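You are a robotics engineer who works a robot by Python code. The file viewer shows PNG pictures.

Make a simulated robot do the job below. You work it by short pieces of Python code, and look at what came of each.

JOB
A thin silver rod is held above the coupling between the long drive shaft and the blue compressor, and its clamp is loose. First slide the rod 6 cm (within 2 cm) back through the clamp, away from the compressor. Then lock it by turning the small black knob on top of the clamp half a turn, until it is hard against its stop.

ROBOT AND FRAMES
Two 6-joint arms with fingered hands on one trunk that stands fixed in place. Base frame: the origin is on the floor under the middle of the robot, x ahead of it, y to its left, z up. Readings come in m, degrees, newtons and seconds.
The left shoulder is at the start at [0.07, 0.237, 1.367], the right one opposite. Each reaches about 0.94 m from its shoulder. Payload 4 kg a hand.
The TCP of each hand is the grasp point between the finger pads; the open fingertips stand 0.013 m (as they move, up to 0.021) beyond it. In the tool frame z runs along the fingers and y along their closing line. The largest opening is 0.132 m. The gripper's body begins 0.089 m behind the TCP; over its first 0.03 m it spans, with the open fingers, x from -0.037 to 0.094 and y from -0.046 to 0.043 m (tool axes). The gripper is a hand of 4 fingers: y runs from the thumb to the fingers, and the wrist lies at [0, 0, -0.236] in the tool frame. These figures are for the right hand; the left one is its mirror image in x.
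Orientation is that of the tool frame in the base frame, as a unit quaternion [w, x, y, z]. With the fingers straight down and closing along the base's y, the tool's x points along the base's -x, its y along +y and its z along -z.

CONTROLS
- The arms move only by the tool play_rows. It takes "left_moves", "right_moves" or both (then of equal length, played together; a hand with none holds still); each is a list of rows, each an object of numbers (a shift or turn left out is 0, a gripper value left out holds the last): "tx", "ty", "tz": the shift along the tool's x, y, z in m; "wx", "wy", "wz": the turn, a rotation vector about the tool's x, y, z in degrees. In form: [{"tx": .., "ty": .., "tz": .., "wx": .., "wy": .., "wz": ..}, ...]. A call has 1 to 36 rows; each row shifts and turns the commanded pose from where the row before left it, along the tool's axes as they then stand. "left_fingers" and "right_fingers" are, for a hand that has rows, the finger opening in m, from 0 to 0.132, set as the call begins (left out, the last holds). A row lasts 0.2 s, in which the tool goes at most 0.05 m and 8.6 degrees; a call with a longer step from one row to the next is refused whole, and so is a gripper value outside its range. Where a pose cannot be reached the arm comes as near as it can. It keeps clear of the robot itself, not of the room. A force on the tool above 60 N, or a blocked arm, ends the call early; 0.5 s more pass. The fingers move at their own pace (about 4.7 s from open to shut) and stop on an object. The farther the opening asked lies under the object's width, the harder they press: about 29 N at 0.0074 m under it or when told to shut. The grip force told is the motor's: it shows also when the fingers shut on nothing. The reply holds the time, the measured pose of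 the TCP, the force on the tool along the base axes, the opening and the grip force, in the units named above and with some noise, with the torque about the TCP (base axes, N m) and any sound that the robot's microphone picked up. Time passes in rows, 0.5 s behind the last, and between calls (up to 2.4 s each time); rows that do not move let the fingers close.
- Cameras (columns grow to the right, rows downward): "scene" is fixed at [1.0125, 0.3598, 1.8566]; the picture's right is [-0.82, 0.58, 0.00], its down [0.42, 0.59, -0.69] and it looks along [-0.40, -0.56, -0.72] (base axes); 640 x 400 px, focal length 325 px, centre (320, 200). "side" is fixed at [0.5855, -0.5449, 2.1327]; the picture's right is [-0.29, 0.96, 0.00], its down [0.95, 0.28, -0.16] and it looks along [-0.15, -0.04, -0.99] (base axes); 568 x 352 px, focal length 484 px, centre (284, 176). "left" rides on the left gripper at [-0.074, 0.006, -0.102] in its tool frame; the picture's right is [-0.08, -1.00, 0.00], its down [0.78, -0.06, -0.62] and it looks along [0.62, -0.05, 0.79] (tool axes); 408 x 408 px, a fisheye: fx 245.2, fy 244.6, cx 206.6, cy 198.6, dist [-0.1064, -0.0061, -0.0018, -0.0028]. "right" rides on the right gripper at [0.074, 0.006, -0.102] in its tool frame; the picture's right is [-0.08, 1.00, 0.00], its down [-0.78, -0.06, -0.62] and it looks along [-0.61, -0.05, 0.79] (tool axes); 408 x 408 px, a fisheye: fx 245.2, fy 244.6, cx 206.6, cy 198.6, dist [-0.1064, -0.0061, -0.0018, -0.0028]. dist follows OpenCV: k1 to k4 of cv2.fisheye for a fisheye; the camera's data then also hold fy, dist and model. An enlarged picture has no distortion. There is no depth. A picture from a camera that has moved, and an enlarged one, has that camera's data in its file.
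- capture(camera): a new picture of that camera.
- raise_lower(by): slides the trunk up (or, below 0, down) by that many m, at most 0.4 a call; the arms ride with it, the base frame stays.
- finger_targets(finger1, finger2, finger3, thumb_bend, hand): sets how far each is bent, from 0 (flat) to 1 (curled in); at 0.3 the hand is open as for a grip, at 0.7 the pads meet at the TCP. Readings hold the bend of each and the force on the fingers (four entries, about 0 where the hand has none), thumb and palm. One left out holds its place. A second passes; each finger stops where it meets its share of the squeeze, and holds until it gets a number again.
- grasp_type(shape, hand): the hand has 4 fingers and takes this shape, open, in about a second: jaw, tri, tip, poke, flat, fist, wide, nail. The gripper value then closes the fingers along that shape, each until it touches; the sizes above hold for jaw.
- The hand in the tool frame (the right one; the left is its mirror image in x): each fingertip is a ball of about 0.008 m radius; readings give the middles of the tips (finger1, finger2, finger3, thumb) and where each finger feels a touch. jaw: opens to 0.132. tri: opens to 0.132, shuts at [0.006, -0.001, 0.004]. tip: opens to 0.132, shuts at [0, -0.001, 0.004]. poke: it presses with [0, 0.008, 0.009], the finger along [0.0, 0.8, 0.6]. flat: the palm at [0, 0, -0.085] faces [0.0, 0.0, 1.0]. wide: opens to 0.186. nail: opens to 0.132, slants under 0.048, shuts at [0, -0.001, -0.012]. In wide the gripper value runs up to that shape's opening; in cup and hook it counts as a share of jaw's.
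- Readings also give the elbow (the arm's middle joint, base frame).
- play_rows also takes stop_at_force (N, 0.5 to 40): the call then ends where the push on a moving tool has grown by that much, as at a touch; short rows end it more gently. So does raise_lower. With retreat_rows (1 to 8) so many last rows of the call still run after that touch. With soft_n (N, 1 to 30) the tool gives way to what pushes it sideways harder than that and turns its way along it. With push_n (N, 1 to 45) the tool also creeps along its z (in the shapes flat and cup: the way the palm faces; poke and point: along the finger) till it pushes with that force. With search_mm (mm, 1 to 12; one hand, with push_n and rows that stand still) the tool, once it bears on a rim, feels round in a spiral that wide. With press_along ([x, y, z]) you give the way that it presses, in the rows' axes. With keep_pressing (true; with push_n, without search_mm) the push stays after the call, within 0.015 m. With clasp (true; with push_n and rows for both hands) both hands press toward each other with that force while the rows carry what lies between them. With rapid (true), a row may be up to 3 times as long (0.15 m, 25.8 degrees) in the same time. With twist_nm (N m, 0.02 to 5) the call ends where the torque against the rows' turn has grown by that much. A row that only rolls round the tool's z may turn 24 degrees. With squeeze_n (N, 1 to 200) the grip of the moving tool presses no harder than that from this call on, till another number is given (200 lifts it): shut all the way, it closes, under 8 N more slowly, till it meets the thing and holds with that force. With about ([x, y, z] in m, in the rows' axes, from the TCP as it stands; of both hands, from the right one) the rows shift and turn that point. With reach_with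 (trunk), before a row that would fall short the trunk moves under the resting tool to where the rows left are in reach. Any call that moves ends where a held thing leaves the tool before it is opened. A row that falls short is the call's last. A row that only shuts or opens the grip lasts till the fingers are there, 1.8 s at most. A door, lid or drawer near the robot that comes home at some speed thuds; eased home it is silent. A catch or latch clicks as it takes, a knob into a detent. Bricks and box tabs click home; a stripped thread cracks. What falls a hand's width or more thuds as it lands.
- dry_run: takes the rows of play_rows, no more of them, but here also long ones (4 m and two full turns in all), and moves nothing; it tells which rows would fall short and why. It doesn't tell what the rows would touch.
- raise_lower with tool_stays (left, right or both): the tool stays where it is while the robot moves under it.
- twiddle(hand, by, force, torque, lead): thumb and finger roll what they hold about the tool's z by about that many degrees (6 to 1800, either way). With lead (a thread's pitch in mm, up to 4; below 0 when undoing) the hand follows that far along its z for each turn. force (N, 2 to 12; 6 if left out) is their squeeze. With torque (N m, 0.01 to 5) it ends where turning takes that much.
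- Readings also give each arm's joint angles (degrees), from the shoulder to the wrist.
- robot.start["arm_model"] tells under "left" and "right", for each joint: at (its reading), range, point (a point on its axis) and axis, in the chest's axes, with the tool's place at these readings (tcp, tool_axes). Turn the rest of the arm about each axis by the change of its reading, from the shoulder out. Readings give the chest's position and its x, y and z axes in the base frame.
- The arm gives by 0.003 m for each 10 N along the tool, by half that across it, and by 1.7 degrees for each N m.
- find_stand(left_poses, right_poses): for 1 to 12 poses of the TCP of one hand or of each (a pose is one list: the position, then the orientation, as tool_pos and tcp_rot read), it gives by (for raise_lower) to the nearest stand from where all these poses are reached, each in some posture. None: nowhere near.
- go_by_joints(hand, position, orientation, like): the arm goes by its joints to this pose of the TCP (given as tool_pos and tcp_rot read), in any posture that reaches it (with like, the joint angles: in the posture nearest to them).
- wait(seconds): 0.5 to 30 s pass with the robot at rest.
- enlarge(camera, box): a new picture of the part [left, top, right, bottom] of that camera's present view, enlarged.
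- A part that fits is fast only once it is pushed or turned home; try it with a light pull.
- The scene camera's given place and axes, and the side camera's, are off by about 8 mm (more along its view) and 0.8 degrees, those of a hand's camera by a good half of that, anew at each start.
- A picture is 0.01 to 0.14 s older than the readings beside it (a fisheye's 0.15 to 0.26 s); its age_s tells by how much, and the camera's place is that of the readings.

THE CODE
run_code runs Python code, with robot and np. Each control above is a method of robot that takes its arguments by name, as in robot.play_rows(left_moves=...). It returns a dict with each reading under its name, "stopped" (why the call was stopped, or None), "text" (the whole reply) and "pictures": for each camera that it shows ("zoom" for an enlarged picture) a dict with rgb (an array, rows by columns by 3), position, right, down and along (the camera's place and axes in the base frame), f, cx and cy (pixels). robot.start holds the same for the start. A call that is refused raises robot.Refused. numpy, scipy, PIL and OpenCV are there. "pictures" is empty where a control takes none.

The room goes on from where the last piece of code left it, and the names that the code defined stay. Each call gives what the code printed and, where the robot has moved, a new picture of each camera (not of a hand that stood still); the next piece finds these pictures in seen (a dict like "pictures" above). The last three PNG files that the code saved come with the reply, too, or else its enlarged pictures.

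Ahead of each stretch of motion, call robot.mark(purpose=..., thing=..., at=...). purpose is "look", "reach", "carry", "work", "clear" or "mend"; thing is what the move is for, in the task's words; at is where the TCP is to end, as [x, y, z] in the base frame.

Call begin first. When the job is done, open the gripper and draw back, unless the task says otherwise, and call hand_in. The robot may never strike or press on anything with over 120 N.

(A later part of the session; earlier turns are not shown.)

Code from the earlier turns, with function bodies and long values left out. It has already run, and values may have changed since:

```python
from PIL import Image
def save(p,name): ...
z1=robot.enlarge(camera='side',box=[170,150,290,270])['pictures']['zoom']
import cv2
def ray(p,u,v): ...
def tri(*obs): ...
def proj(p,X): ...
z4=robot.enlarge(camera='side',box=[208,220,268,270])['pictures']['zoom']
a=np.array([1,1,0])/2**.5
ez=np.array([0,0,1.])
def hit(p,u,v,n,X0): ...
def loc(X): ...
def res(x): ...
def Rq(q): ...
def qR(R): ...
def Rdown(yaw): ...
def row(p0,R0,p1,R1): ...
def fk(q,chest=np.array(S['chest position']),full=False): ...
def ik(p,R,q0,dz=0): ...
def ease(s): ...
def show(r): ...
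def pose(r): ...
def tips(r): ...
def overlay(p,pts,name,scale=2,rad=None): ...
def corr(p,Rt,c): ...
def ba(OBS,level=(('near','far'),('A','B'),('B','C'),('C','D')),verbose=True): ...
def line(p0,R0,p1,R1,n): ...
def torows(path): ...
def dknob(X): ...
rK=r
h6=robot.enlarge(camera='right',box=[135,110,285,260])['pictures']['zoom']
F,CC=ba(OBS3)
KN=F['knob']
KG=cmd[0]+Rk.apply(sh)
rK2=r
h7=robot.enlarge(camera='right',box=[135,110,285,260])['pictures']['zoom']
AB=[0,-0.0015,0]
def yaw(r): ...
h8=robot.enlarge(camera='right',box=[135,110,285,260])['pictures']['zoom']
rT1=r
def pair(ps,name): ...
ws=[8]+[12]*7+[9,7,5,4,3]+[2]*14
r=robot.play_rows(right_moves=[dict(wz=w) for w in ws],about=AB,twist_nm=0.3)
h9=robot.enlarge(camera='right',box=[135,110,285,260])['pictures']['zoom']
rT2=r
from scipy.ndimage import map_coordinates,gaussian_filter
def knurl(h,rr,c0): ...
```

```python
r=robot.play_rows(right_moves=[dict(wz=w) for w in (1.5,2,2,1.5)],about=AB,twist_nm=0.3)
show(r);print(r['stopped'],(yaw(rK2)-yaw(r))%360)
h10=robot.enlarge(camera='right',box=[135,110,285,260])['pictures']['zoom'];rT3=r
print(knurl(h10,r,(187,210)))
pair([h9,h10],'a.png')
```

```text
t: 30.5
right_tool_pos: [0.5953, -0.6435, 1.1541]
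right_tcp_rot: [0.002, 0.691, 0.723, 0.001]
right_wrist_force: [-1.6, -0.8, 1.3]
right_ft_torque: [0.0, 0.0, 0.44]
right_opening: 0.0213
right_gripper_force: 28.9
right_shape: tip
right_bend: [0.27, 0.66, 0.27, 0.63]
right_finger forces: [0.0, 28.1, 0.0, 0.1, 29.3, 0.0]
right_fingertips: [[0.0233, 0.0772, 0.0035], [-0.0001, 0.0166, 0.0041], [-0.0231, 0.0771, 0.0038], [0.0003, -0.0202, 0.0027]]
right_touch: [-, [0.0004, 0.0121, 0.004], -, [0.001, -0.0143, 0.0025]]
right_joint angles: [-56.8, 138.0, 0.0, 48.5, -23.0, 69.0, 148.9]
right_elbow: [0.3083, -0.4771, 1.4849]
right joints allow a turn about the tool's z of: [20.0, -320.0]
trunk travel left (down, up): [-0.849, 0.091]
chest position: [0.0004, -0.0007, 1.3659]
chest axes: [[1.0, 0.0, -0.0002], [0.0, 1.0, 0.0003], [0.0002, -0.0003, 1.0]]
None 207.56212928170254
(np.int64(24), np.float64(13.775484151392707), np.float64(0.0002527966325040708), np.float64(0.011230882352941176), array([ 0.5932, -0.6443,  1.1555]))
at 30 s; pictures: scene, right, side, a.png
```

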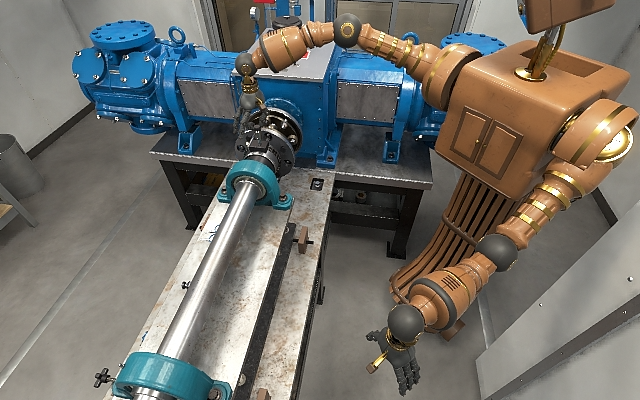

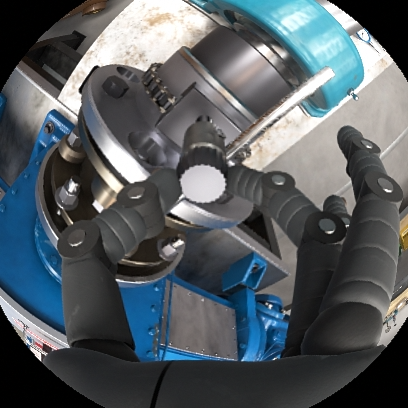

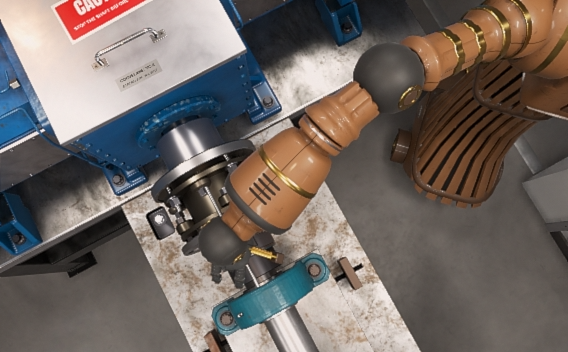

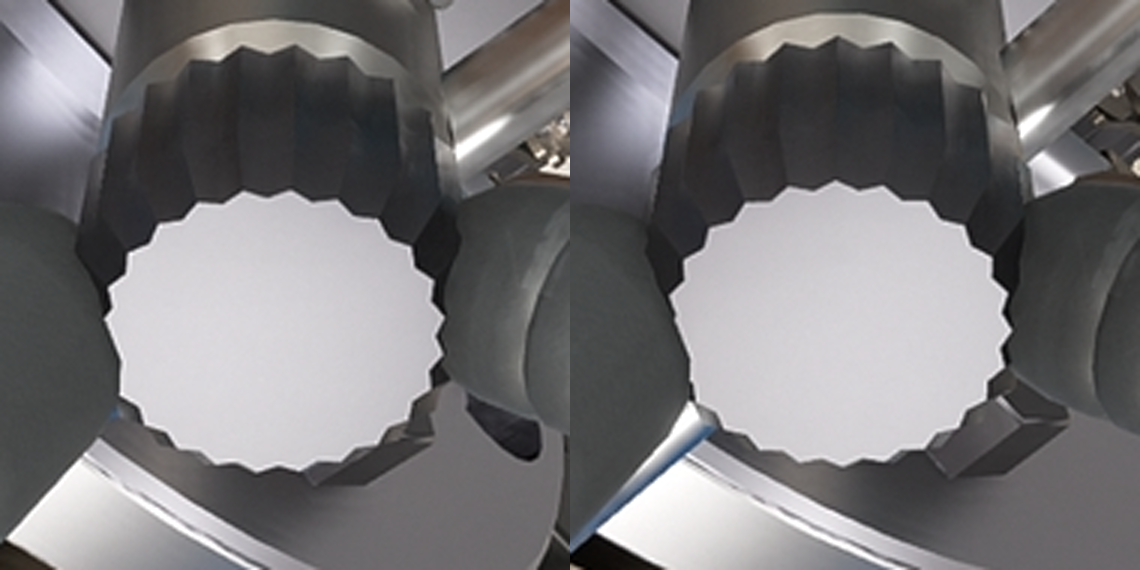

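```python
p,R=pose(r);E=p+np.array([-0.085,0.075,0.13]);N=10;path=[]
for s in np.linspace(0,1,N+1):
    u=ease(s);path.append(((1-u)**3*p+3*(1-u)**2*u*(p+[0,0,.07])+3*(1-u)*u*u*(p+[-.015,.013,.11])+u**3*E,R))
rows=torows(path);t=robot.dry_run(right_moves=rows)['text'];print(t)
assert 'every row is in reach' in t
robot.mark(purpose='clear',thing='small black knob',at=[float(x) for x in E])
r=robot.play_rows(right_moves=[{}],right_fingers=0.04);print(r['right_opening'],r['right_finger forces'])
assert r['right_opening']>0.034
r=robot.play_rows(right_moves=rows,right_fingers=0.09);show(r)
e1=robot.enlarge(camera='side',box=[170,150,290,290])['pictures']['zoom']
e2=robot.enlarge(camera='side',box=[208,220,268,270])['pictures']['zoom']
e3=robot.enlarge(camera='scene',box=[225,95,305,175])['pictures']['zoom']
```

```text
every row is in reach
right fingertips at the last pose, as now bent (base frame): [[0.587, -0.543, 1.28], [0.527, -0.568, 1.28], [0.589, -0.588, 1.28], [0.491, -0.569, 1.281]]
0.0403 [0.0, 0.0, 0.0, 0.0, 0.0, 0.1]
t: 34.2
right_tool_pos: [0.513, -0.568, 1.2839]
right_tcp_rot: [0.001, 0.695, 0.719, 0.0]
right_wrist_force: [-1.2, -0.3, 0.2]
right_ft_torque: [-0.03, 0.0, -0.03]
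right_opening: 0.0891
right_gripper_force: 0.3
right_shape: tip
right_bend: [0.02, 0.43, 0.02, 0.43]
right_finger forces: [0.1, 0.0, 0.0, 0.1, 0.1, 0.0]
right_fingertips: [[0.0235, 0.1027, -0.0125], [-0.0008, 0.0533, 0.0052], [-0.0236, 0.1017, -0.0115], [-0.0002, -0.0549, 0.0043]]
right_joint angles: [-19.3, 131.5, 0.0, 81.2, -46.7, 76.4, 171.3]
right_elbow: [0.1773, -0.5047, 1.5808]
right joints allow a turn about the tool's z of: [0.0, -340.0]
trunk travel left (down, up): [-0.849, 0.091]
chest position: [0.0008, -0.0004, 1.3659]
chest axes: [[1.0, 0.0, -0.0006], [0.0, 1.0, 0.0001], [0.0006, -0.0001, 1.0]]
at 34 s; pictures: scene, right, side, 053_zoom.png, 054_zoom.png, 055_zoom.png
```

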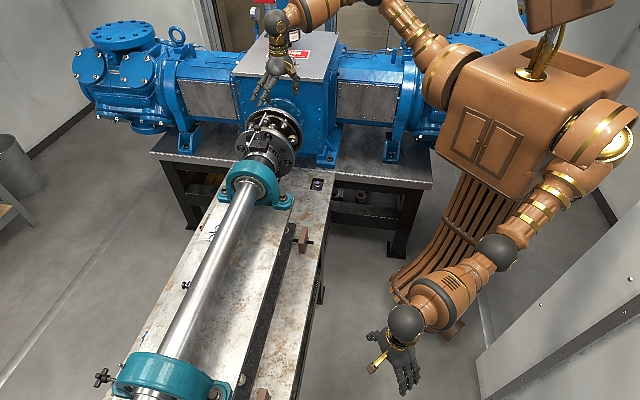

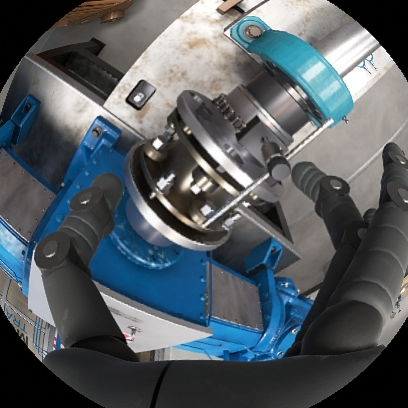

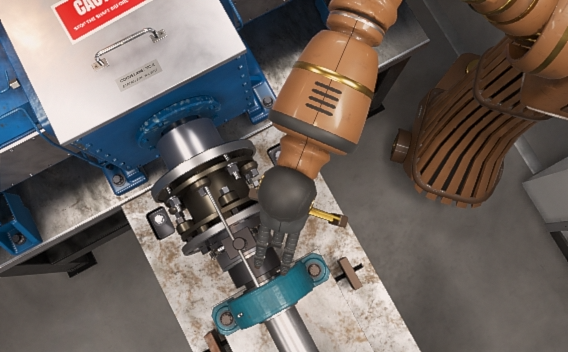

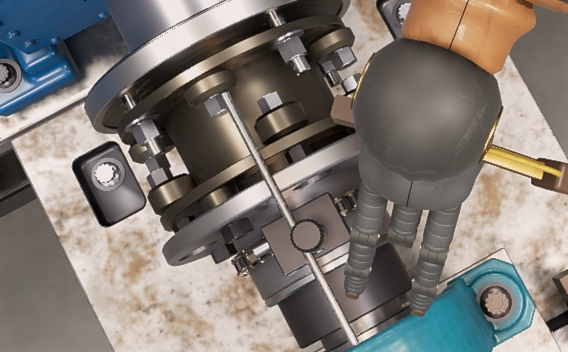

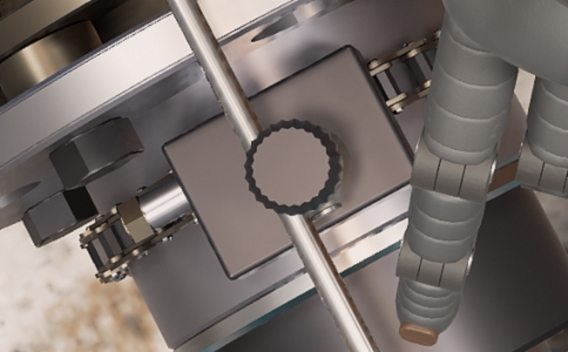

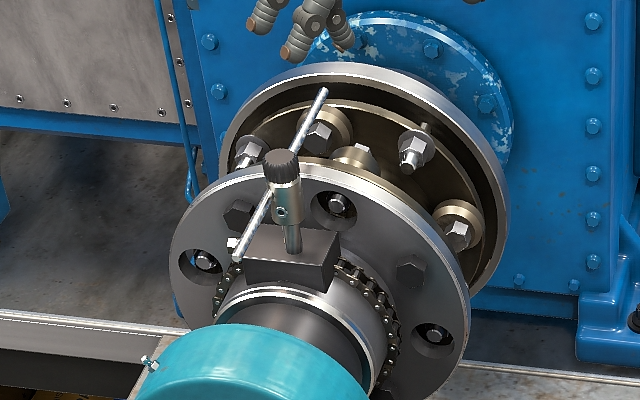

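```python
zr=[0,0,1.129]
print('far end travel',(hit(corr(e1,None,CC[0]),224,93,ez,zr)-hit(corr(z1,None,CC[0]),177,37,ez,zr))@a)
print('near end travel',(hit(corr(e1,None,CC[0]),354,343,ez,zr)-hit(corr(z4,None,CC[0]),328,287,ez,zr))@a)
def ph(h):
    g=gaussian_filter(np.asarray(h['rgb']).astype(float).mean(2),.7);th=np.linspace(0,2*np.pi,720,endpoint=False)
    I=sum(map_coordinates(g,[167+rr*np.sin(th),293+rr*np.cos(th)],order=1) for rr in (37,38,39,40))
    f=np.fft.rfft(I-I.mean());n=10+np.argmax(abs(f[10:40]));return n,np.degrees(np.angle(f[24]))/24
print(ph(z4),ph(e2))
```

```text
far end travel 0.059253803572138525
near end travel 0.058619529661453645
(np.int64(25), np.float64(-1.2882320784125836)) (np.int64(25), np.float64(-0.8897621532197225))
at 34 s; pictures: none, as the robot has not moved
```

Request:
hand_in()

```text
Handed in.
```

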